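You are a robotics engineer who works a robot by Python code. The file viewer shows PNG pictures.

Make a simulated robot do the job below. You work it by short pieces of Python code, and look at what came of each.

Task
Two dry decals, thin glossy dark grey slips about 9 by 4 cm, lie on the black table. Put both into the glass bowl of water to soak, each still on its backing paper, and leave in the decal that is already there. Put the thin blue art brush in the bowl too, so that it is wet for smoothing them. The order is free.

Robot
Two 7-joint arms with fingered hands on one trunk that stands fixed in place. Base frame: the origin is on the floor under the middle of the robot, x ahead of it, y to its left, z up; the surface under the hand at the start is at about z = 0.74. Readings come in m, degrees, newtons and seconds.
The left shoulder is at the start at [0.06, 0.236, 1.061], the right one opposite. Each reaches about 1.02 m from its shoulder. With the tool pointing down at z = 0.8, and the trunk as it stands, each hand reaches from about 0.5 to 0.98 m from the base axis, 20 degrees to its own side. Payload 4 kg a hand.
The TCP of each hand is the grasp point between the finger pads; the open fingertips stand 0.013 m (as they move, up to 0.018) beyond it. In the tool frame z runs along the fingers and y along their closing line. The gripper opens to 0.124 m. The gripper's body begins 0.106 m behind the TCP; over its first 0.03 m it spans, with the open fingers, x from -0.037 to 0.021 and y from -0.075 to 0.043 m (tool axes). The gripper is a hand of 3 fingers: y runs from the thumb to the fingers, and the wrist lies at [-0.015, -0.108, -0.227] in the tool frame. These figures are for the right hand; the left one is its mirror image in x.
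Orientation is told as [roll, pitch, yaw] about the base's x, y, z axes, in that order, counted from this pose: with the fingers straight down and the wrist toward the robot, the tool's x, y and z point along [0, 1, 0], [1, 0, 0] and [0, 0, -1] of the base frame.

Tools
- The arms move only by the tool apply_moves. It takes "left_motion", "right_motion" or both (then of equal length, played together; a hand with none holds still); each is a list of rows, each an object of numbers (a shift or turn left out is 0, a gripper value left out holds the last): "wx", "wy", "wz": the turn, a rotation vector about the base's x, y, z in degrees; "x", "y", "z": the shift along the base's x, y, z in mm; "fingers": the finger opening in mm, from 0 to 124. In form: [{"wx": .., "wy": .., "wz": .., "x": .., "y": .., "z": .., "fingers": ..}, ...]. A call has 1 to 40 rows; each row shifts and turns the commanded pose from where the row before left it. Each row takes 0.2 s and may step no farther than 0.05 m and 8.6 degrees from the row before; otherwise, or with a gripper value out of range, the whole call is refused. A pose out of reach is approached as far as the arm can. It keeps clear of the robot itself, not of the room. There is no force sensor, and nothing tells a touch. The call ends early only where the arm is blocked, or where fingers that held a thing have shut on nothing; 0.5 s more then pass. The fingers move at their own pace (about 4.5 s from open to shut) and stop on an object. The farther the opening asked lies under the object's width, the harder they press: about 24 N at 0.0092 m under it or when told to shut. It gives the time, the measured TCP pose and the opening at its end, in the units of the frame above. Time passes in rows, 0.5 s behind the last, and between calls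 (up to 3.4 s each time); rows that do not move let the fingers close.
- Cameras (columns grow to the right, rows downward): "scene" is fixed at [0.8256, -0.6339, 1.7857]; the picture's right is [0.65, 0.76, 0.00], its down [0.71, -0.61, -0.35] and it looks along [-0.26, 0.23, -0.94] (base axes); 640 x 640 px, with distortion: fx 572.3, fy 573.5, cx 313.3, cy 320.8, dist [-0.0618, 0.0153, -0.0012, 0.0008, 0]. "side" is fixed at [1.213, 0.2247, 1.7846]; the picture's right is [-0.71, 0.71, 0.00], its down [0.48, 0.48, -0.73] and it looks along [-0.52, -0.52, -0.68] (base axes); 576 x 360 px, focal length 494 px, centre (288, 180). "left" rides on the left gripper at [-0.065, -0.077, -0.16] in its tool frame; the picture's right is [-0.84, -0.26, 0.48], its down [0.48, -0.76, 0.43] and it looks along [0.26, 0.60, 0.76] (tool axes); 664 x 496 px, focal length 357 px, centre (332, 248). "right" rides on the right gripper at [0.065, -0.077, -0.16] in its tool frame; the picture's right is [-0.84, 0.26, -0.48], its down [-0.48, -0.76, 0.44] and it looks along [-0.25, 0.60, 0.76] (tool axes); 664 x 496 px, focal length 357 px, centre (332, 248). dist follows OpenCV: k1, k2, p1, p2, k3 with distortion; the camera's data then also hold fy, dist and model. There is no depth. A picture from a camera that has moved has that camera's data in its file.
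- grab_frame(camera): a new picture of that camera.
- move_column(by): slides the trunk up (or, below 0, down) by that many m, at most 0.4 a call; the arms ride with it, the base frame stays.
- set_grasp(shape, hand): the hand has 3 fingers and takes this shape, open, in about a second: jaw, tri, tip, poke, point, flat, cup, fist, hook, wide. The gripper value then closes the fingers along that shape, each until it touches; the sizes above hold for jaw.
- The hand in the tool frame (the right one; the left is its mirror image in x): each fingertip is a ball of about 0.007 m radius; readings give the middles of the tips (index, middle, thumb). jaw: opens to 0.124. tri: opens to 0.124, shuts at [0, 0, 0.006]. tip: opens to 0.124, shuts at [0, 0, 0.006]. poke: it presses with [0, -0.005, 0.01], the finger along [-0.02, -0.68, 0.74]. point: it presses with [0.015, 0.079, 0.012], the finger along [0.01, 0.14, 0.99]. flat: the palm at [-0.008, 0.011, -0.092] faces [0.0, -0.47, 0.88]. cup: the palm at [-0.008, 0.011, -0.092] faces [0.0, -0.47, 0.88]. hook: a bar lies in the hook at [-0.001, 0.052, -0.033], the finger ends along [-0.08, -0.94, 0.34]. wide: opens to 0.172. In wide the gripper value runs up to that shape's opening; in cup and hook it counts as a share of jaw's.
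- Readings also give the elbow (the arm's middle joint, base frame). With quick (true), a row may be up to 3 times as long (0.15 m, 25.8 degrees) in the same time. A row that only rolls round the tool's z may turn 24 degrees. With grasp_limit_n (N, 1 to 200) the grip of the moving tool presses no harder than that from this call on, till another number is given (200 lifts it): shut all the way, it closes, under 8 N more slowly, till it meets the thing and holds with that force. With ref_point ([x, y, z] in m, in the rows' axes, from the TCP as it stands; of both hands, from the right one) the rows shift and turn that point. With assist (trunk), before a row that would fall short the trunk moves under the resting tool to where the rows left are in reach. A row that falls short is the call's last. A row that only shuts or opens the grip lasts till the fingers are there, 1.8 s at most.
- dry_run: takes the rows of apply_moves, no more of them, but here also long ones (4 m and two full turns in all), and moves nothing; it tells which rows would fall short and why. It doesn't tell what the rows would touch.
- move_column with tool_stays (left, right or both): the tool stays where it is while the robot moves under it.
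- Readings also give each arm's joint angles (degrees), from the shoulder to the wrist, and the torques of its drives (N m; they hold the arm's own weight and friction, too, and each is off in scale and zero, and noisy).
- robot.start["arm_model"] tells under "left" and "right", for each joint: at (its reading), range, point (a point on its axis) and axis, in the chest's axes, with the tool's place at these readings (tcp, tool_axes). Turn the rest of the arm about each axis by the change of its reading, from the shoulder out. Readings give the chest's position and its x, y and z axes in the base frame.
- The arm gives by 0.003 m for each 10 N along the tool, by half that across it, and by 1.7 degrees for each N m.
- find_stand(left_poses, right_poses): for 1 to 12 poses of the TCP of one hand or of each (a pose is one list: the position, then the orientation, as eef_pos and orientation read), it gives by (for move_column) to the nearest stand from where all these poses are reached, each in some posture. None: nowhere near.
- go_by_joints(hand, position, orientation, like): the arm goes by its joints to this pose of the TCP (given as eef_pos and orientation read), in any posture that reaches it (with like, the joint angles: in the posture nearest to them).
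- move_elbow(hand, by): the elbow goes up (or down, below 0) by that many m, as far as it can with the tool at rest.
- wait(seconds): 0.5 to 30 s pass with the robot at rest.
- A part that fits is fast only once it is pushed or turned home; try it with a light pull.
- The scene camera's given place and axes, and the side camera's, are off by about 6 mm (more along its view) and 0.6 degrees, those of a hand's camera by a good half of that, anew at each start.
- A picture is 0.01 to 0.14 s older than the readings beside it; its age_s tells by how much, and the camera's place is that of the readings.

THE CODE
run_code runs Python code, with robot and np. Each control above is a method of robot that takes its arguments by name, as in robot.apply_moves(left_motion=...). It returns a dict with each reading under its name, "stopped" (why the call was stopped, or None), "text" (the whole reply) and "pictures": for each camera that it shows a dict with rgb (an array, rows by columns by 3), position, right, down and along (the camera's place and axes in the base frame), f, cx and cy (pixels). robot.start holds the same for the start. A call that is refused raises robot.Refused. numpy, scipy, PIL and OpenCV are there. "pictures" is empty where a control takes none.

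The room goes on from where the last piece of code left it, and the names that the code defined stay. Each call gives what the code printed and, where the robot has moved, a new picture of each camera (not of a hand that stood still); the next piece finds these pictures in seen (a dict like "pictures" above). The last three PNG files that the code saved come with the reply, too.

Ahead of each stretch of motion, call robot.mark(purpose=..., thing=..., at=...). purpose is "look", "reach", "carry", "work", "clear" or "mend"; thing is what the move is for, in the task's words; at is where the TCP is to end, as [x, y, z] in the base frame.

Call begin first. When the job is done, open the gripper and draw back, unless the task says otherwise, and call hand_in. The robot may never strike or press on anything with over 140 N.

Request:
begin()

```text
The code runs in /workdir/runs/start0.
clock: 0.0
left_eef_pos: [0.562, -0.039, 1.1305]
left_orientation: [0.0, 0.0, -0.1]
left_opening: 0.1233
left_shape: jaw
left_fingertips: [[-0.0078, 0.0683, 0.0054], [0.0092, 0.0688, 0.0051], [-0.0002, -0.0692, 0.0017]]
left_joint angles: [-41.8, 22.2, -0.7, 99.4, -50.3, 51.2, 64.8]
left_joint torques: [-4.44, -10.71, 3.45, -10.49, -0.69, -0.34, 0.12]
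left_elbow: [0.1987, 0.2405, 1.4341]
right_eef_pos: [0.3927, -0.4253, 1.0867]
right_orientation: [0.0, 0.1, -0.1]
right_opening: 0.1235
right_shape: jaw
right_fingertips: [[0.0081, 0.0692, 0.0057], [-0.0096, 0.0692, 0.0049], [-0.0001, -0.0694, 0.0019]]
right_joint angles: [21.7, -23.1, -2.4, 130.4, -2.0, 31.3, -29.7]
right_joint torques: [-0.48, -4.21, 2.57, -8.11, 0.32, -0.65, 0.03]
right_elbow: [-0.0496, -0.3274, 1.4345]
trunk travel left (down, up): [-0.424, 0.166]
chest position: [0.0022, -0.0005, 1.0606]
chest axes: [[1.0, 0.0, -0.0009], [0.0, 1.0, 0.0008], [0.0009, -0.0008, 1.0]]
at 0 s; pictures: scene, right, left, side
```

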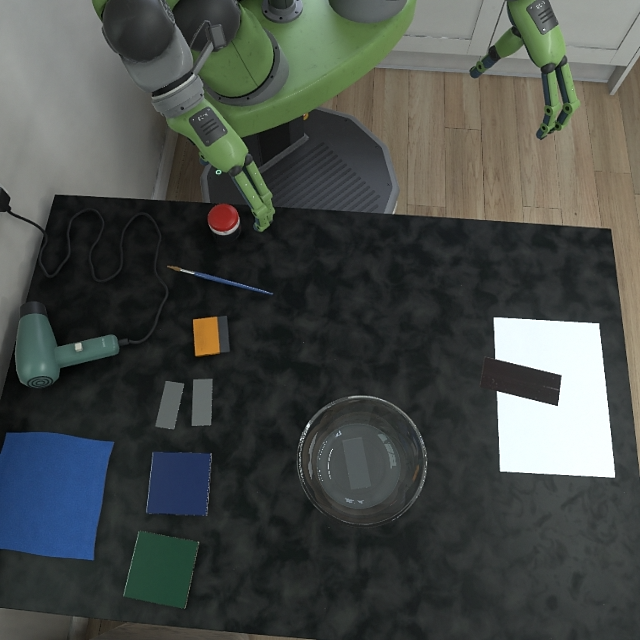

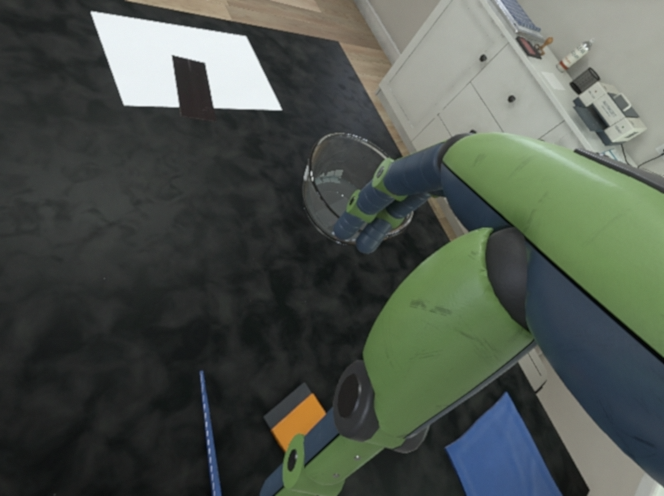

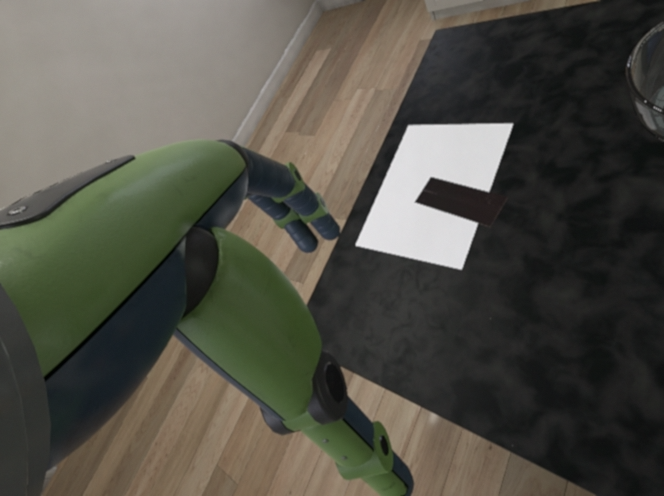

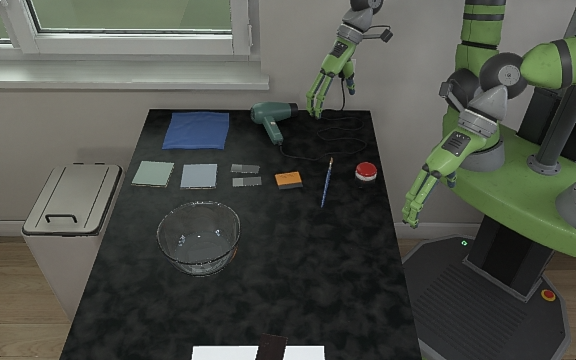

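```python
from PIL import Image
import cv2, json
S=robot.start
print(S.keys())
P=S['pictures']
for k,v in P.items():
    print(k,{a:(b if a!='rgb' else b.shape) for a,b in v.items()})
print(S['arm_model'])
def crop(p,x0,y0,x1,y1,s,name,gamma=1.0):
    im=p['rgb'][y0:y1,x0:x1]
    im=(255*(im/255.)**gamma).astype(np.uint8)
    im=cv2.resize(im,None,fx=s,fy=s,interpolation=cv2.INTER_CUBIC)
    Image.fromarray(im).save(name)
crop(P['scene'],130,240,290,450,6,'a.png',0.8)
crop(P['scene'],280,380,450,540,6,'b.png',0.8)
crop(P['side'],140,140,390,290,5,'c.png',0.8)
```

```text
dict_keys(['stopped', 'text', 'clock', 'left_eef_pos', 'left_orientation', 'left_opening', 'left_shape', 'left_fingertips', 'left_joint angles', 'left_joint torques', 'left_elbow', 'right_eef_pos', 'right_orientation', 'right_opening', 'right_shape', 'right_fingertips', 'right_joint angles', 'right_joint torques', 'right_elbow', 'trunk travel left (down, up)', 'chest position', 'chest axes', 'pictures', 'arm_model'])
scene {'position': array([ 0.8256, -0.6339,  1.7857]), 'right': array([0.6522, 0.758 , 0.    ]), 'down': array([ 0.7111, -0.6118, -0.3465]), 'along': array([-0.2626,  0.226 , -0.9381]), 'f': 572.3, 'cx': 313.3, 'cy': 320.8, 'fy': 573.5, 'dist': array([-0.0618,  0.0153, -0.0012,  0.0008,  0.    ]), 'model': 'radial', 'age_s': 0.065, 'rgb': (640, 640, 3)}
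right {'position': array([ 0.3153, -0.362 ,  1.2467]), 'right': array([ 0.2567, -0.8378,  0.4818]), 'down': array([-0.7614, -0.4824, -0.4331]), 'along': array([ 0.5953, -0.2557, -0.7617]), 'f': 357.1, 'cx': 332.0, 'cy': 248.0, 'age_s': 0.019, 'rgb': (496, 664, 3)}
left {'position': array([ 0.4863, -0.1042,  1.2922]), 'right': array([-0.2559, -0.8367, -0.4843]), 'down': array([-0.7608,  0.4833, -0.4331]), 'along': array([ 0.5964,  0.2576, -0.7602]), 'f': 357.1, 'cx': 332.0, 'cy': 248.0, 'age_s': 0.046, 'rgb': (496, 664, 3)}
side {'position': array([1.213 , 0.2247, 1.7846]), 'right': array([-0.7078,  0.7065,  0.    ]), 'down': array([ 0.4817,  0.4826, -0.7315]), 'along': array([-0.5168, -0.5177, -0.6818]), 'f': 494.5, 'cx': 288.0, 'cy': 180.0, 'age_s': 0.054, 'rgb': (360, 576, 3)}
{'left': {'at': [-41.79, 22.19, -0.68, 99.45, -50.26, 51.15, 64.77], 'range': [[-129.0, 129.0], [-84.0, 118.0], [-147.0, 147.0], [2.0, 147.0], [-164.0, 164.0], [-115.0, 115.0], [-172.0, 172.0]], 'point': [[0.0592, 0.1773, -0.1615], [0.059, 0.2364, 0.0002], [0.0925, 0.2462, 0.1142], [0.198, 0.2415, 0.3747], [0.2898, 0.1563, 0.3751], [0.4522, -0.0217, 0.2994], [0.4944, -0.0217, 0.2435]], 'axis': [[-0.0009, 0.3436, 0.9391], [0.6666, 0.7002, -0.2556], [-0.2807, -0.0819, -0.9563], [0.6583, 0.7086, -0.2539], [-0.6429, 0.7048, 0.3], [0.7219, 0.4266, 0.5448], [-0.6026, 0.0006, 0.798]], 'slides': [False, False, False, False, False, False, False], 'tcp': [0.56, -0.0369, 0.0728], 'tool_axes': [[0.0, 1.0, -0.0008], [1.0, 0.0, 0.001], [0.001, -0.0008, -1.0]]}, 'right': {'at': [21.73, -23.1, -2.38, 130.35, -2.05, 31.35, -29.7], 'range': [[-129.0, 129.0], [-84.0, 118.0], [-147.0, 147.0], [2.0, 147.0], [-164.0, 164.0], [-115.0, 115.0], [-172.0, 172.0]], 'point': [[0.0592, -0.1759, -0.1612], [0.059, -0.2347, 0.0005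], [0.0154, -0.256, 0.1095], [-0.0533, -0.3249, 0.3732], [0.0611, -0.3733, 0.358], [0.2822, -0.4385, 0.2547], [0.3244, -0.4386, 0.1988]], 'axis': [[0.0009, 0.3422, -0.9397], [0.3699, 0.8729, 0.3182], [-0.3653, -0.1783, 0.9137], [0.4051, 0.8533, 0.3284], [0.8752, -0.2581, -0.4091], [0.3954, 0.8689, 0.2978], [0.6025, -0.0006, -0.7981]], 'slides': [False, False, False, False, False, False, False], 'tcp': [0.39, -0.4236, 0.028], 'tool_axes': [[-0.0001, 1.0, -0.0008], [1.0, 0.0001, 0.0008], [0.0008, -0.0008, -1.0]]}}
at 0 s; pictures: a.png, b.png, c.png
```

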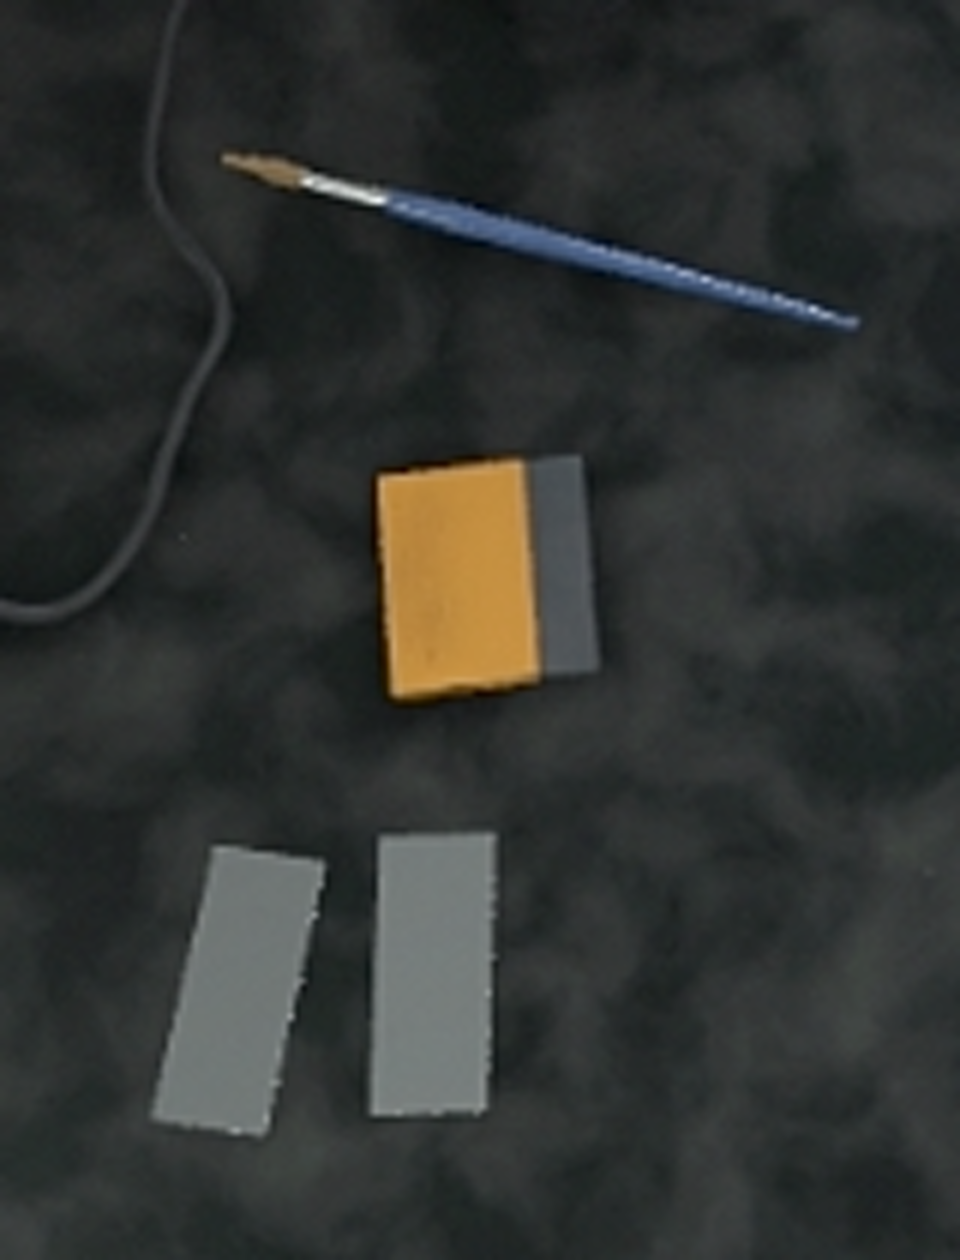

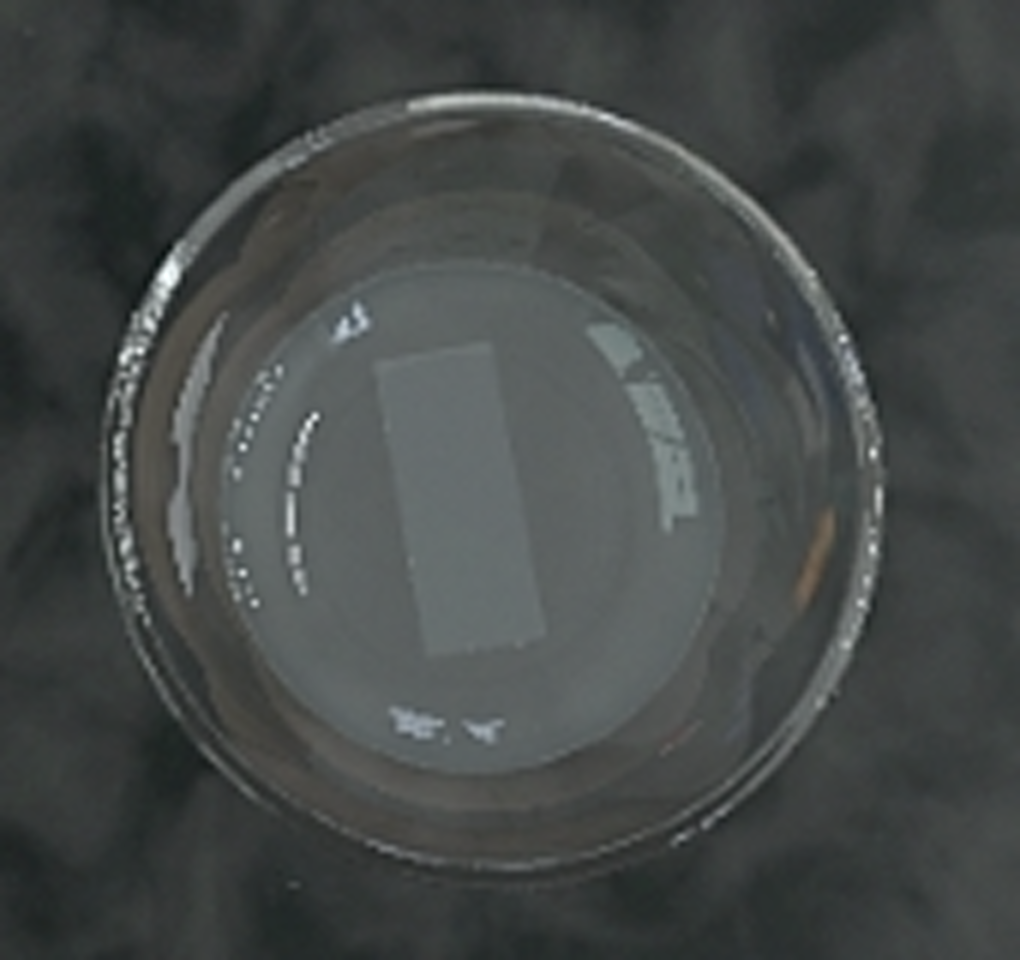

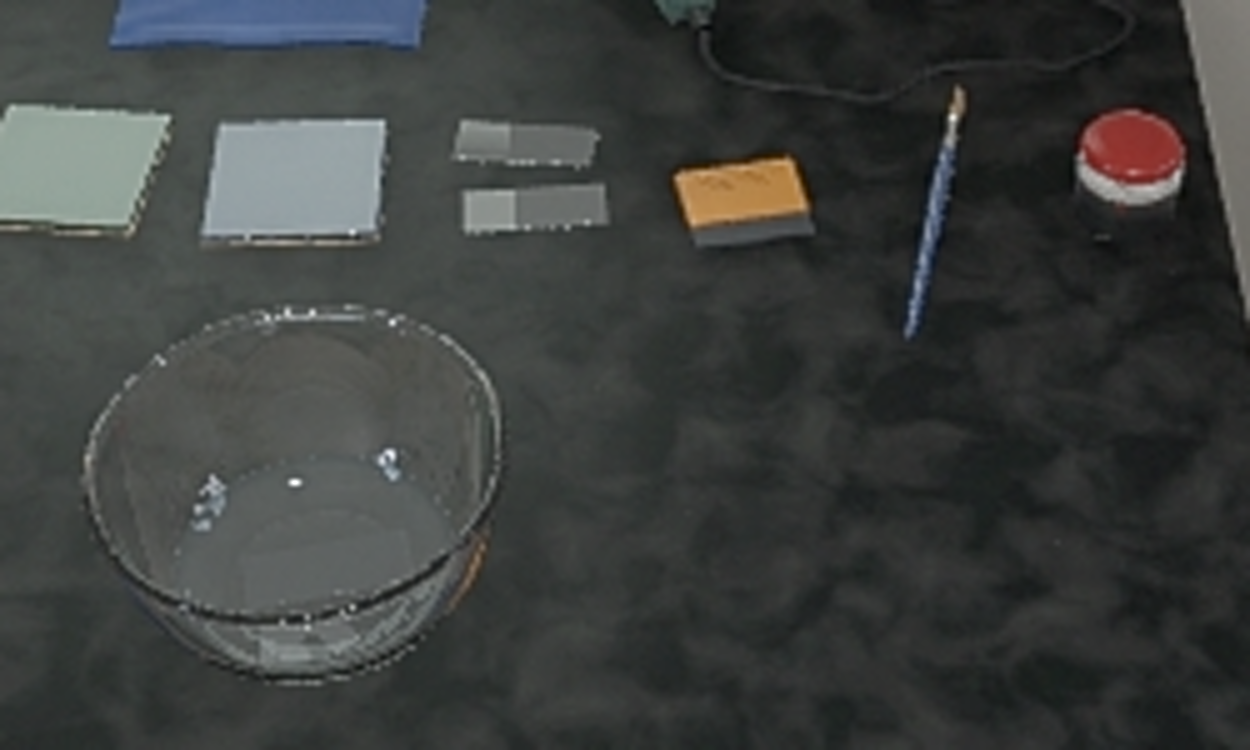

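```python
np.set_printoptions(precision=4,suppress=True)
def Kd(p):
    K=np.array([[p['f'],0,p['cx']],[0,p.get('fy',p['f']),p['cy']],[0,0,1.]])
    return K,np.array(p.get('dist',np.zeros(5)),float)
def ray(p,uv):
    K,d=Kd(p)
    n=cv2.undistortPoints(np.array([[uv]],float),K,d)[0,0]
    r=p['right']*n[0]+p['down']*n[1]+p['along']
    return np.array(p['position']),r/np.linalg.norm(r)
def onz(p,uv,z):
    o,r=ray(p,uv); return o+r*(z-o[2])/r[2]
def proj(p,X):
    X=np.atleast_2d(X).astype(float)-p['position']
    c=np.stack([X@p['right'],X@p['down'],X@p['along']],1)
    K,d=Kd(p)
    return cv2.projectPoints(c,np.zeros(3),np.zeros(3),K,d)[0][:,0]
def tri(*obs):
    A=np.zeros((3,3));b=np.zeros(3);R=[]
    for p,uv in obs:
        o,r=ray(p,uv);M=np.eye(3)-np.outer(r,r);A+=M;b+=M@o;R.append((o,M))
    X=np.linalg.solve(A,b)
    return X,[round(float(np.linalg.norm(M@(X-o))),4) for o,M in R]
def uc(x,y,x0,y0,s): return ((x+.5)/s-.5+x0,(y+.5)/s-.5+y0)
sc,sd,rc,lc=P['scene'],P['side'],P['right'],P['left']
a=lambda x,y:uc(x,y,130,240,6)
c=lambda x,y:uc(x,y,140,140,5)
pts={'A1':(a(379,834),c(605,184)),'A2':(a(497,832),c(608,224)),'A3':(a(488,1114),c(465,232)),'A4':(a(369,1116),c(463,190)),
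'B1':(a(212,845),c(598,126)),'B2':(a(326,860),c(591,167)),'B3':(a(267,1137),c(454,159)),'B4':(a(151,1119),c(461,120)),
'tip':(a(221,157),c(959,86)),'end':(a(860,324),c(909,338)),
'sq':(a(583,455),c(815,235)),'sq2':(a(600,670),c(696,246))}
for k,(u,v) in pts.items():
    print(k,tri((sc,u),(sd,v)),onz(sc,u,.74),onz(sd,v,.74))
print('end',tri((sc,pts['end'][0]),(sd,pts['end'][1]),(rc,(201,370))),onz(rc,(201,370),.74))
for u,r,l in [((494,318),(123,106),(463,269)),((599,323),(90,11),(356,245)),((615,477),(246,36),(408,125)),((499,472),(282,110),(514,123))]:
    print(tri((sc,u),(rc,r),(lc,l)),onz(sc,u,.74),onz(rc,r,.74),onz(lc,l,.74))
for u in [(54,195),(611,229),(0,607),(450,639)]: print('table',onz(sc,u,.74))
crop(rc,280,110,440,270,6,'a.png',0.8)
crop(sc,0,150,640,640,2,'b.png',0.7)
```

```text
A1 (array([ 0.4777, -0.6303,  0.7522]), [0.001, 0.001]) [ 0.4725 -0.6299  0.74  ] [ 0.4701 -0.6406  0.74  ]
A2 (array([ 0.5013, -0.602 ,  0.753 ]), [0.001, 0.001]) [ 0.4962 -0.6012  0.74  ] [ 0.4934 -0.6126  0.74  ]
A3 (array([ 0.5687, -0.657 ,  0.7541]), [0.0003, 0.0003]) [ 0.5649 -0.6572  0.74  ] [ 0.5601 -0.6691  0.74  ]
A4 (array([ 0.5464, -0.6847,  0.7561]), [0.0004, 0.0004]) [ 0.5417 -0.6854  0.74  ] [ 0.5365 -0.699   0.74  ]
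B1 (array([ 0.4465, -0.6717,  0.7544]), [0.0002, 0.0002]) [ 0.4411 -0.6722  0.74  ] [ 0.436  -0.6842  0.74  ]
B2 (array([ 0.4736, -0.6478,  0.7525]), [0.0009, 0.0009]) [ 0.4684 -0.6476  0.74  ] [ 0.4656 -0.6585  0.74  ]
B3 (array([ 0.5309, -0.7121,  0.7542]), [0.0003, 0.0003]) [ 0.5266 -0.7131  0.74  ] [ 0.5218 -0.7251  0.74  ]
B4 (array([ 0.5045, -0.7358,  0.7558]), [0.0007, 0.0007]) [ 0.4989 -0.7371  0.74  ] [ 0.4944 -0.7507  0.74  ]
tip (array([ 0.2598, -0.5327,  0.7594]), [0.0006, 0.0006]) [ 0.2484 -0.5305  0.74  ] [ 0.2426 -0.547   0.74  ]
end (array([ 0.4431, -0.4086,  0.7531]), [0.0011, 0.0011]) [ 0.4371 -0.4052  0.74  ] [ 0.4345 -0.4168  0.74  ]
sq (array([ 0.4207, -0.5054,  0.7548]), [0.001, 0.001]) [ 0.4139 -0.5031  0.74  ] [ 0.4105 -0.516   0.74  ]
sq2 (array([ 0.4823, -0.5457,  0.7596]), [0.0003, 0.0003]) [ 0.4754 -0.5439  0.74  ] [ 0.4687 -0.5605  0.74  ]
end (array([ 0.4336, -0.4121,  0.7405]), [0.0077, 0.0045, 0.0065]) [ 0.4277 -0.4148  0.74  ]
(array([ 0.7555, -0.1118,  0.7346]), [0.006, 0.0008, 0.0059]) [ 0.7597 -0.1096  0.74  ] [ 0.7501 -0.114   0.74  ] [ 0.7487 -0.1162  0.74  ]
(array([0.9017, 0.0381, 0.7389]), [0.0043, 0.0009, 0.0051]) [0.904  0.0417 0.74  ] [0.9017 0.038  0.74  ] [0.8961 0.0339 0.74  ]
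(array([ 1.1122, -0.1709,  0.7424]), [0.0042, 0.0035, 0.0046]) [ 1.1149 -0.1656  0.74  ] [ 1.1199 -0.1722  0.74  ] [ 1.108  -0.1714  0.74  ]
(array([ 0.9656, -0.3225,  0.7401]), [0.0051, 0.0035, 0.0052]) [ 0.9685 -0.318   0.74  ] [ 0.9689 -0.3252  0.74  ] [ 0.959  -0.3224  0.74  ]
table [-0.0501 -0.6179  0.74  ]
table [0.7861 0.2269 0.74  ]
table [ 0.5779 -1.1205  0.74  ]
table [ 1.1024 -0.5754  0.74  ]
at 0 s; pictures: a.png, b.png
```

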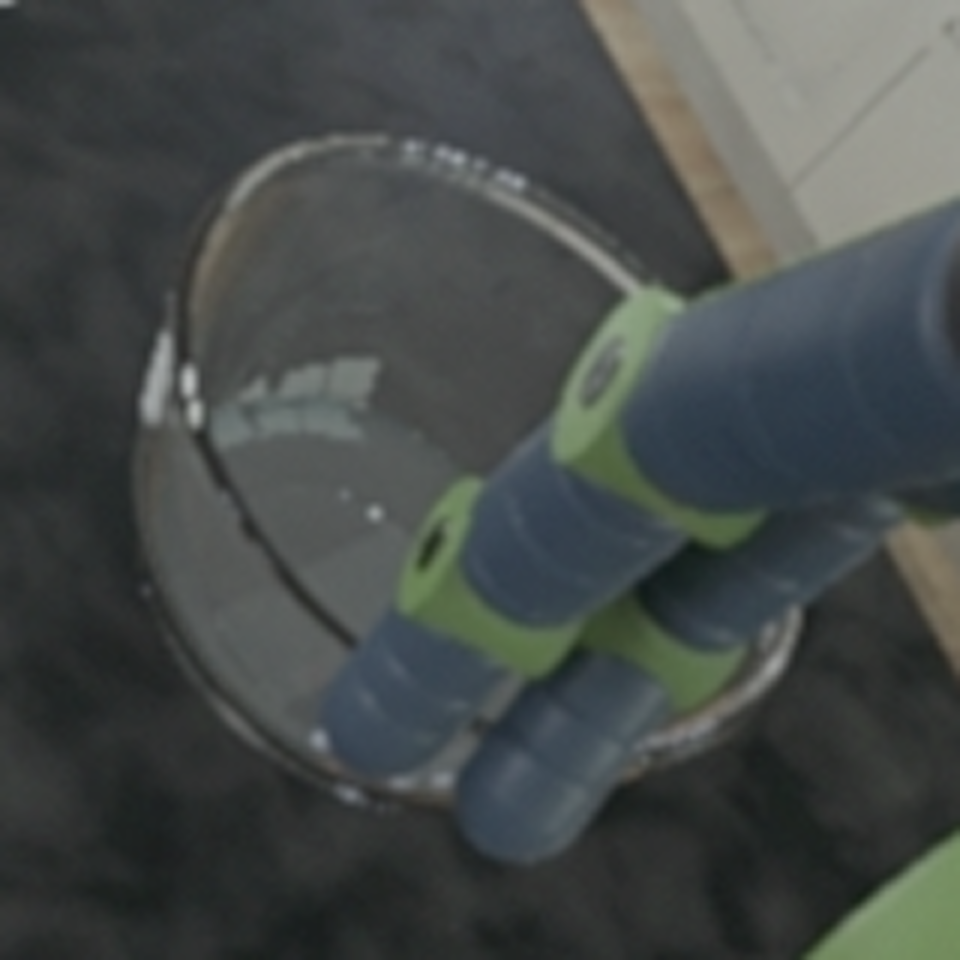

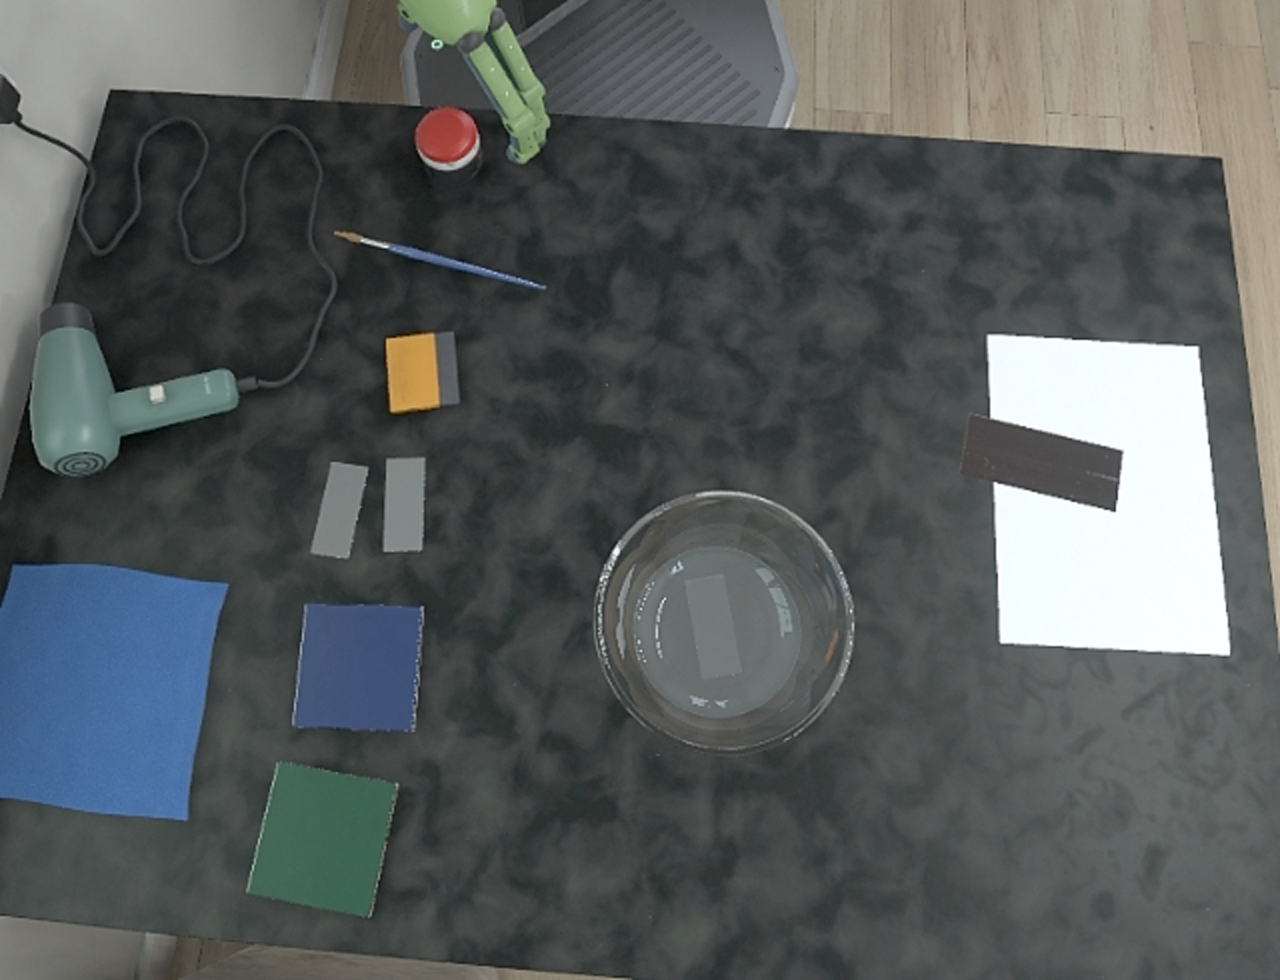

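```python
from scipy.spatial.transform import Rotation as Rot
R0=np.array([[0,1,0],[1,0,0],[0,0,-1.]]).T
def Rof(o): return Rot.from_euler('xyz',o,degrees=True).as_matrix()@R0
def tips(r,h='right'):
    return np.array(r[h+'_eef_pos'])+np.array(r[h+'_fingertips'])@Rof(r[h+'_orientation']).T
def avg(cam,n=6):
    fr=[robot.grab_frame(camera=cam) for i in range(n)]
    p=dict(fr[-1]['pictures'][cam]); p['rgb']=np.mean([f['pictures'][cam]['rgb'] for f in fr],0).round().astype(np.uint8)
    return p
def tile(p,ctr,half,s,balls=[],marks=[],gamma=.8):
    x0=int(ctr[0]-half);y0=int(ctr[1]-half)
    im=cv2.copyMakeBorder(p['rgb'],300,300,300,300,cv2.BORDER_CONSTANT)[y0+300:y0+300+2*half,x0+300:x0+300+2*half]
    im=(255*(im/255.)**gamma).astype(np.uint8)
    im=cv2.resize(im,None,fx=s,fy=s,interpolation=cv2.INTER_CUBIC)
    for X in balls:
        u=proj(p,X)[0]; rr=p['f']*.007/((X-p['position'])@p['along'])
        cv2.circle(im,(int((u[0]-x0+.5)*s),int((u[1]-y0+.5)*s)),int(rr*s),(255,0,0),1)
    for X in marks:
        u=proj(p,X)[0]
        cv2.drawMarker(im,(int((u[0]-x0+.5)*s),int((u[1]-y0+.5)*s)),(255,255,0),cv2.MARKER_CROSS,9,1)
    cv2.putText(im,f'{x0},{y0} x{s}',(3,14),0,.5,(255,255,0),1)
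    return im
TR,TL=tips(S),tips(S,'left')
g=robot.grab_frame(camera='scene'); print(g['text'])
im=np.vstack([np.hstack([tile(p,proj(p,T).mean(0),60,5,T) for T in (TR,TL)]) for p in (sc,sd)])
Image.fromarray(im).save('a.png')
im=np.vstack([np.hstack([tile(p,proj(p,T)[i],60,5,T) for i in (0,2)]) for p,T in ((rc,TR),(lc,TL))])
Image.fromarray(im).save('b.png')
```

```text
taken
at 0 s; pictures: a.png, b.png
```

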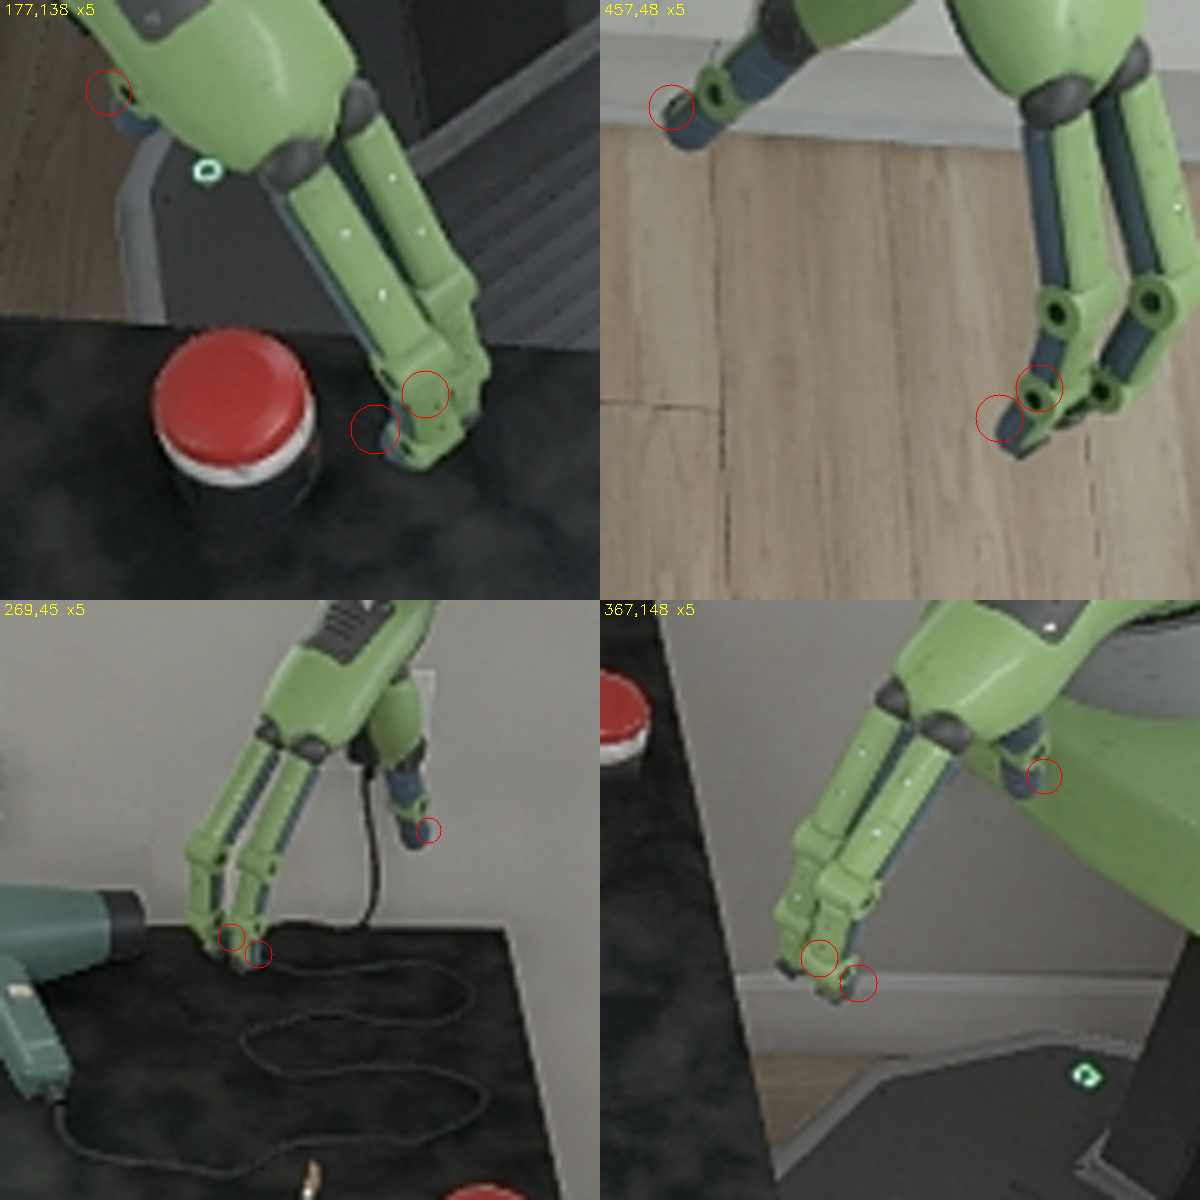

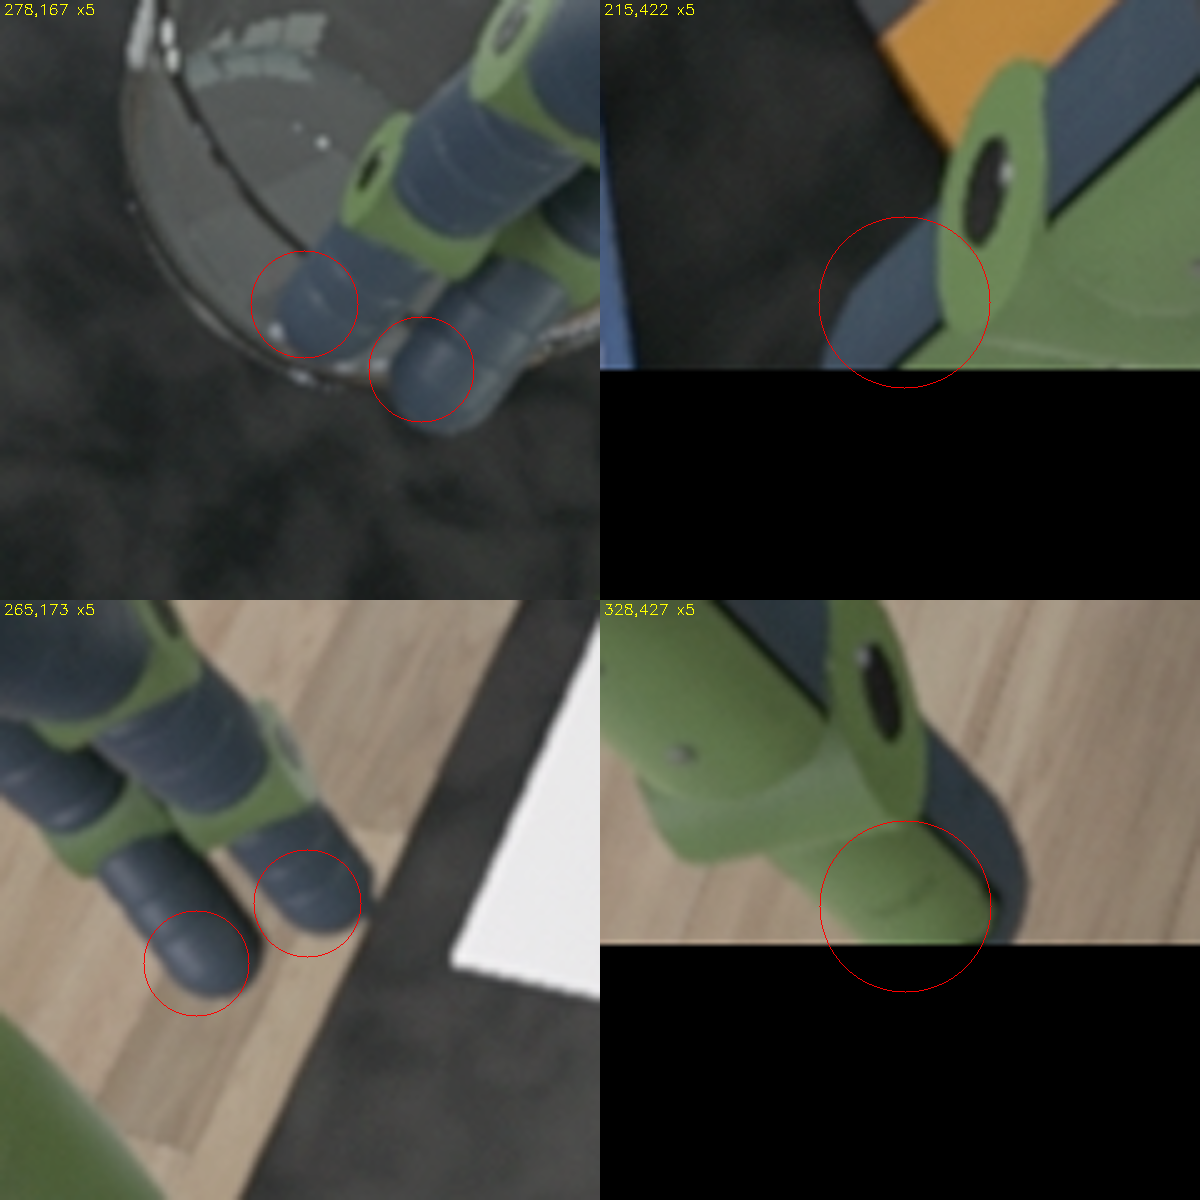

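```python
from scipy.optimize import least_squares
sc,sd,rc,lc=[avg(n) for n in ('scene','side','right','left')]
def corr(p,d):
    q=dict(p);M=np.stack([p['right'],p['down'],p['along']],1)
    U,_,V=np.linalg.svd(M);M=U@V
    q['position']=p['position']+M@d[:3]
    M2=M@Rot.from_rotvec(d[3:]).as_matrix()
    q['right'],q['down'],q['along']=M2.T
    return q
known=[('scene',sc,TR[2],uc(133,115,177,138,5),1.5),('scene',sc,TR[1],uc(402,445,177,138,5),1.2),
('scene',sc,TL[2],uc(88,128,457,48,5),.8),('scene',sc,TL[0],uc(419,437,457,48,5),.8),
('side',sd,TR[2],uc(413,237,269,45,5),.7),('side',sd,TR[0],uc(244,360,269,45,5),.8),
('side',sd,TL[2],uc(422,182,367,148,5),.8),('side',sd,TL[0],uc(236,387,367,148,5),.8),
('right',rc,TR[0],uc(331,310,278,167,5),1.5),('right',rc,TR[1],uc(446,382,278,167,5),1.5),
('left',lc,TL[0],uc(322,281,265,173,5),1.5),('left',lc,TL[1],uc(210,346,265,173,5),1.5)]
ims=[]
paper=[((494,318),(123,106),(463,269),(325,346)),((599,323),(90,11),(356,245),None),((615,477),(246,36),(408,125),None),((499,472),(282,110),(514,123),(193,346))]
for u in paper:
    ims.append(np.hstack([tile(p,v,12,12) if v else np.zeros((288,288,3),np.uint8) for p,v in zip((sc,rc,lc,sd),u)]))
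Image.fromarray(np.vstack(ims)).save('a.png')
crop(rc,180,350,340,496,7,'b.png',.8)
for p,q in ((rc,P['right']),(lc,P['left'])): print(p['position'],q['position'])
```

```text
[ 0.3153 -0.362   1.2467] [ 0.3153 -0.362   1.2467]
[ 0.4863 -0.1042  1.2922] [ 0.4863 -0.1042  1.2922]
at 0 s; pictures: a.png, b.png
```

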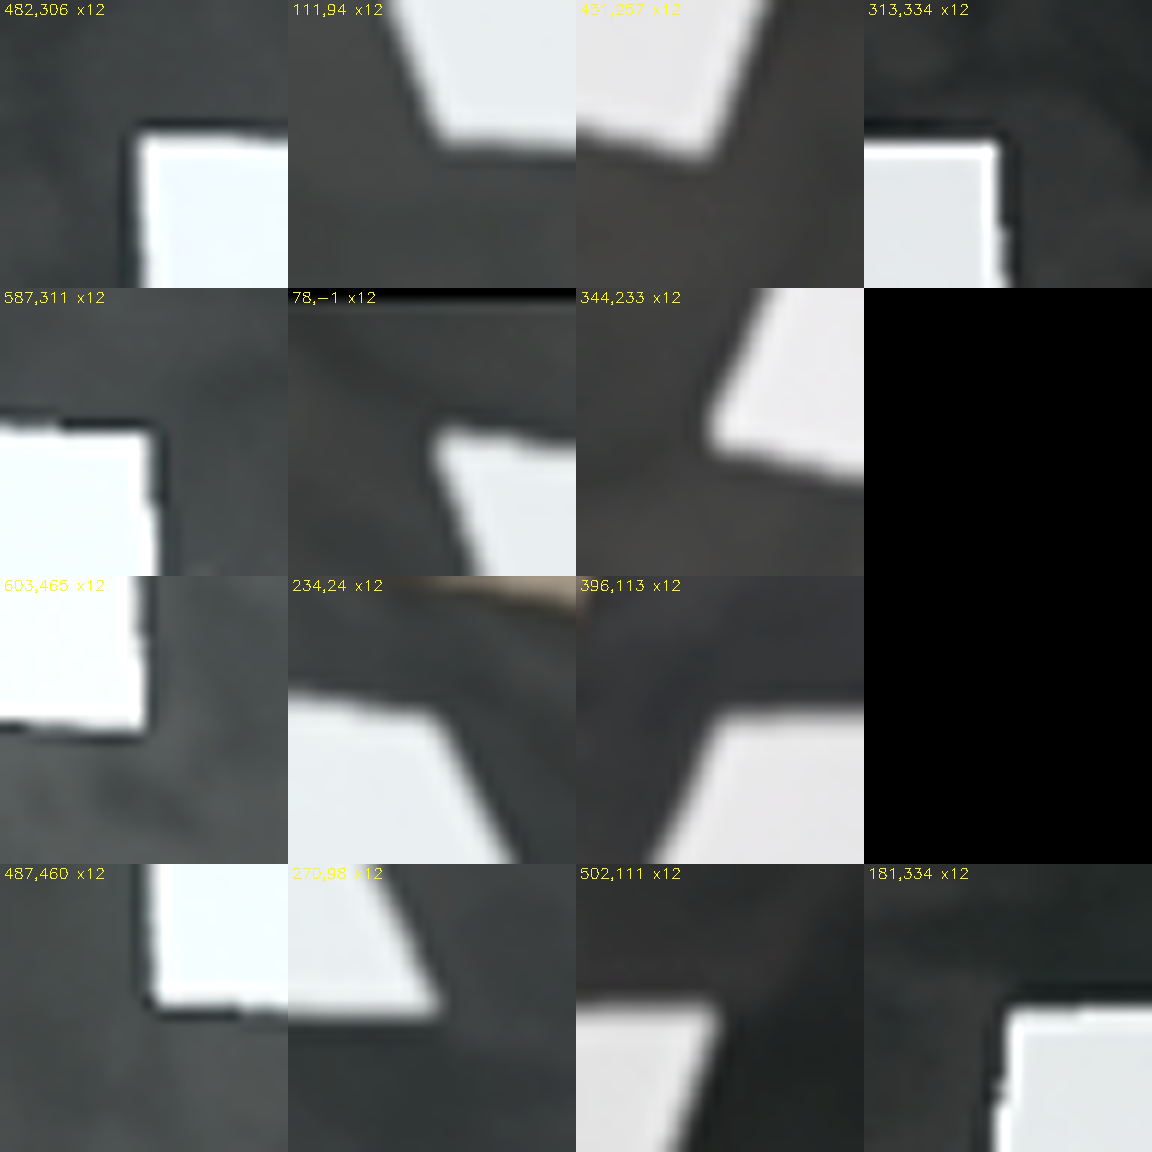

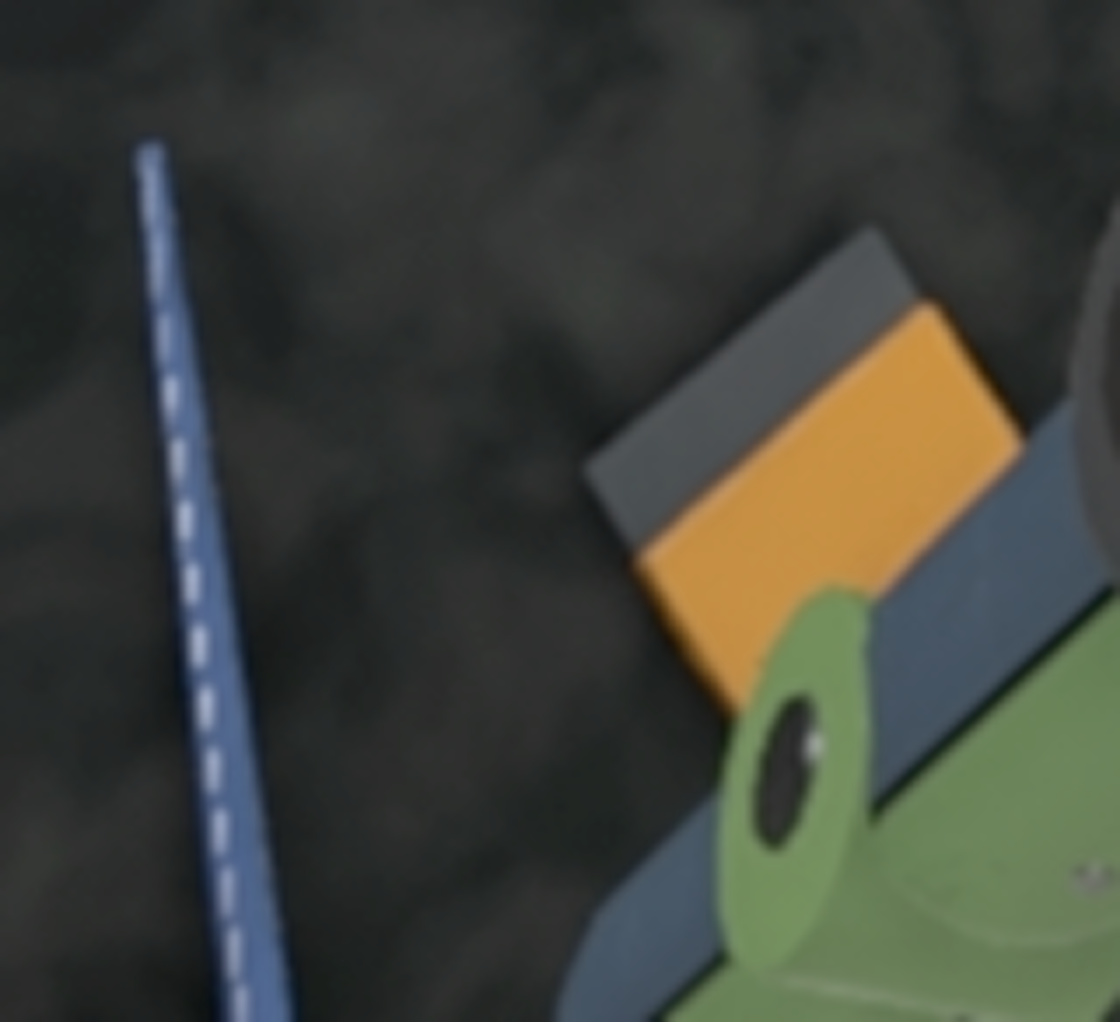

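```python
# obs: name -> (height above table or None, [(cam,pic,uv,sigma)])
obs={}
def add(n,h,cam,p,uv,s=.5): obs.setdefault(n,[h,[]])[1].append((cam,p,np.array(uv,float),s))
for k,(u,v) in pts.items():
    h=.001 if k[0] in 'AB' else None
    add(k,h,'scene',sc,u);add(k,h,'side',sd,v,.7)
rb=lambda x,y:uc(x,y,180,350,7)
add('end',None,'right',rc,rb(149,141));add('sq',None,'right',rc,rb(583,467));add('sq2',None,'right',rc,rb(873,225))
add('sq3',None,'right',rc,rb(638,562));add('sq3',None,'scene',sc,a(524,459))
add('sq4',None,'right',rc,rb(929,298));add('sq4',None,'scene',sc,a(541,679))
for n,l in {'p1':[(137,130,482,306),(152,147,111,94),(137,163,451,257),(137,141,313,334)],
 'p2':[(152,144,587,311),(141,139,78,-1),(129,159,344,233),None],
 'p3':[(149,158,603,465),(150,136,234,24),(143,138,396,113),None],
 'p4':[(155,145,487,460),(158,153,270,98),(148,140,502,111),(142,146,181,334)]}.items():
    for cam,p,v in zip(('scene','right','left','side'),(sc,rc,lc,sd),l):
        if v: add(n,.001,cam,p,uc(*v,12),.4)
cams=['scene','side','right','left']
def BA(zprior=(.74,.005),verbose=True):
    names=list(obs)
    X0=[tri(*[(p,uv) for _,p,uv,_ in obs[n][1]])[0] for n in names]
    x0=np.r_[np.zeros(24),.74,np.ravel(X0)]
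    sig=np.r_[np.tile([.004,.004,.007,.007,.007,.007],2),np.tile([.0025,.0025,.004,.004,.004,.004],2)]
    def f(x):
        D=dict(zip(cams,x[:24].reshape(4,6)));r=[x[:24]/sig,[(x[24]-zprior[0])/zprior[1]]];C={}
        def g(cam,p):
            if id(p) not in C: C[id(p)]=corr(p,D[cam])
            return C[id(p)]
        for cam,p,X,uv,s in known: r.append((proj(g(cam,p),X)[0]-uv)/s)
        for n,X in zip(names,x[25:].reshape(-1,3)):
            h,l=obs[n]
            if h is not None: r.append([(X[2]-x[24]-h)/.0006])
            for cam,p,uv,s in l: r.append((proj(g(cam,p),X)[0]-uv)/s)
        return np.concatenate(r)
    s=least_squares(f,x0,x_scale=.001,loss='soft_l1',f_scale=2)
    sdv=np.sqrt(np.diag(np.linalg.inv(s.jac.T@s.jac)))
    D=dict(zip(cams,s.x[:24].reshape(4,6)));X=dict(zip(names,s.x[25:].reshape(-1,3)))
    print('rms',np.sqrt(np.mean(s.fun**2)),'max',abs(s.fun).max(),'z',s.x[24],sdv[24])
    if verbose:
        print(D)
        for n,e in zip(names,sdv[25:].reshape(-1,3)): print(n,X[n],e)
    return D,X,s.x[24]
D,X,ZT=BA()
scc,sdc,rcc=corr(sc,D['scene']),corr(sd,D['side']),corr(rc,D['right'])
b=lambda x,y:uc(x,y,280,380,6)
rimS=[b(*u) for u in [(490,92),(700,160),(830,300),(886,490),(835,700),(690,840),(500,886),(280,825),(140,660),(100,480),(165,260),(300,140)]]
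rimD=[c(*u) for u in [(83,470),(160,355),(320,306),(450,338),(505,430),(480,535),(350,612),(250,623),(130,572)]]
def fr(x):
    return np.r_[[np.linalg.norm(onz(scc,u,x[2])[:2]-x[:2])-x[3] for u in rimS],[np.linalg.norm(onz(sdc,u,x[2])[:2]-x[:2])-x[3] for u in rimD]]
s=least_squares(fr,[.78,-.5,.85,.11]);print('rim',s.x,s.fun);RIM=s.x
wat=[b(*u) for u in [(470,260),(722,510),(470,773),(220,520),(650,335),(300,700)]]
for z in (.75,.76,.77,.78,.79):
    W=np.array([onz(scc,u,z)[:2] for u in wat]);s=least_squares(lambda x:np.linalg.norm(W-x[:2],axis=1)-x[2],[.78,-.5,.07]);print(z,s.x, np.linalg.norm(onz(sdc,c(320,455),z)[:2]-s.x[:2]))
print(tri((scc,b(374,362)),(sdc,c(408,528))),tri((scc,b(427,657)),(sdc,c(243,548))))
```

```text
rms 0.9507795671861294 max 8.80128651020236 z 0.7412830669838858 0.0019337034547392124
{'scene': array([-0.0018, -0.0019, -0.0055,  0.0032, -0.0075,  0.0021]), 'side': array([-0.0003, -0.0009, -0.0008,  0.0012,  0.0064, -0.0073]), 'right': array([-0.0019, -0.0021,  0.0046, -0.003 , -0.0058, -0.0002]), 'left': array([-0.0022,  0.0024, -0.0004,  0.002 ,  0.0028, -0.0016])}
A1 [ 0.4616 -0.6354  0.7422] [0.0017 0.0017 0.002 ]
A2 [ 0.4855 -0.6066  0.7423] [0.0016 0.0017 0.002 ]
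A3 [ 0.5544 -0.6628  0.7423] [0.0016 0.0018 0.002 ]
A4 [ 0.5311 -0.6913  0.7423] [0.0016 0.0018 0.002 ]
B1 [ 0.4296 -0.678   0.7423] [0.0017 0.0018 0.002 ]
B2 [ 0.4574 -0.6533  0.7422] [0.0017 0.0018 0.002 ]
B3 [ 0.5158 -0.7191  0.7423] [0.0017 0.0019 0.002 ]
B4 [ 0.488  -0.7434  0.7423] [0.0017 0.002  0.002 ]
tip [ 0.2402 -0.5364  0.7507] [0.0029 0.0017 0.0043]
end [ 0.4272 -0.4102  0.7448] [0.0012 0.001  0.0025]
sq [ 0.4042 -0.5088  0.7462] [0.0013 0.0013 0.0025]
sq2 [ 0.466  -0.5495  0.7476] [0.0012 0.0014 0.0023]
sq3 [ 0.3927 -0.5246  0.7476] [0.0013 0.0014 0.0027]
sq4 [ 0.4569 -0.5655  0.7488] [0.0013 0.0015 0.0025]
p1 [ 0.746  -0.1134  0.7421] [0.0012 0.001  0.0019]
p2 [0.8943 0.0378 0.7423] [0.0017 0.0015 0.002 ]
p3 [ 1.1071 -0.1712  0.7427] [0.0023 0.0015 0.002 ]
p4 [ 0.9594 -0.3226  0.7422] [0.0017 0.0013 0.002 ]
rim [ 0.7845 -0.5077  0.8475  0.1057] [-0.0001 -0.0005 -0.0002  0.0009  0.0016  0.0008 -0.0001  0.0014  0.0005
 -0.0001  0.0002 -0.0006 -0.0001 -0.0005 -0.0012  0.0013 -0.0016  0.0024
 -0.0007 -0.0005 -0.003 ]
0.75 [ 0.7842 -0.5057  0.0749] 0.08689631192080025
0.76 [ 0.7846 -0.507   0.0742] 0.07721749405740762
0.77 [ 0.785  -0.5082  0.0735] 0.0676093540749254
0.78 [ 0.7854 -0.5095  0.0728] 0.05810696289040926
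0.79 [ 0.7857 -0.5107  0.072 ] 0.04877216956292547
(array([ 0.7319, -0.4986,  0.7529]), [0.0009, 0.0009]) (array([ 0.8061, -0.5444,  0.7597]), [0.0012, 0.0012])
at 0 s; pictures: none, as the robot has not moved
```

```python
obs['sq2'][1]=[o for o in obs['sq2'][1] if o[0]!='side']
D,X,ZT=BA(verbose=False)
def rect(k):
    Q=np.array([X[k+str(i)] for i in (1,2,3,4)]);d=(Q[2]+Q[3]-Q[0]-Q[1])/2
    return Q.mean(0),np.degrees(np.arctan2(d[1],d[0])),np.linalg.norm(d),np.linalg.norm(Q[1]+Q[2]-Q[0]-Q[3])/2
print(rect('A'),rect('B'))
from scipy.interpolate import PchipInterpolator
from scipy.spatial.transform import Slerp
cmd={'p':np.array(S['right_eef_pos']),'R':Rot.from_euler('xyz',[0,0,0],degrees=True),'f':124.}
E=lambda o:Rot.from_euler('xyz',o,degrees=True)
def plan(way,ori=None,f=None,step=.035,turn=6.,n=None,start=None,rot_end=1.,rot_start=0.):
    st=start or cmd
    W=np.vstack([st['p'],way]);L=np.r_[0,np.cumsum(np.maximum(np.linalg.norm(np.diff(W,axis=0),axis=1),1e-6))]
    R1=st['R'] if ori is None else (ori if isinstance(ori,Rot) else E(ori))
    rv=(R1*st['R'].inv()).as_rotvec()
    if n is None: n=int(max(2,np.ceil(1.3*L[-1]/step),np.ceil(1.3*np.degrees(np.linalg.norm(rv))/turn/(rot_end-rot_start))))
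    t=(np.arange(n)+.5)/n;v=np.minimum(1,np.minimum(t,1-t)/.23);u=np.r_[0,np.cumsum(v)/v.sum()]
    Q=PchipInterpolator(L,W)(u*L[-1]);ur=np.clip((u-rot_start)/(rot_end-rot_start),0,1)
    rows=[]
    for i in range(n):
        d=(Q[i+1]-Q[i])*1000;w=np.degrees(rv)*(ur[i+1]-ur[i])
        r=dict(zip(('x','y','z','wx','wy','wz'),map(float,np.r_[d,w])))
        if f is not None: r['fingers']=float(f)
        rows.append(r)
    return rows,{'p':W[-1].copy(),'R':R1,'f':st['f'] if f is None else f}
def show(r):
    print('stopped',r['stopped'],'t',r['clock'])
    for k in ('eef_pos','orientation','opening','fingertips','joint angles','joint torques','elbow'): print(' ',k,r['right_'+k])
    print('  cmd',cmd['p'],'chest',r['chest position']);print(tips(r))
log=[]
def go(rows,end,**k):
    global cmd,last
    last=robot.apply_moves(right_motion=rows,**k);cmd=end;log.append(last);show(last);return last
cA,yA,_,_=rect('A')
rows,e=plan([[cA[0]-.01,cA[1]+.02,.87],[cA[0],cA[1],.795]],[0,0,yA],104)
r2,e2=plan([[.55,-.63,.9],[.785,-.508,.9],[.785,-.508,.785]],[0,0,-33],start=e)
print(len(rows),len(r2),robot.dry_run(right_motion=rows+r2)['text'])
print(robot.find_stand(right_poses=[[.508,-.649,.755,0,0,-39],[.473,-.698,.755,0,0,-48],[.508,-.649,.755,0,0,51],[.785,-.508,.785,0,0,-33],[.34,-.47,.755,0,0,-56]])['text'])
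```

```text
rms 0.9557318131579277 max 8.80867073585172 z 0.7414283219620692 0.0019503730976100978
(array([ 0.5083, -0.649 ,  0.7424]), np.float64(-38.99467847193136), np.float64(0.08897758792597413), np.float64(0.03712779957678463)) (array([ 0.4729, -0.6984,  0.7424]), np.float64(-48.32077228902917), np.float64(0.08779215271297244), np.float64(0.0370656875750494))
15 19 every row is in reach
right fingertips at the last pose, as now bent (base frame): [[0.846, -0.538, 0.781], [0.837, -0.552, 0.781], [0.726, -0.47, 0.784]]
by: 0.1
at 0 s; pictures: scene, side
```

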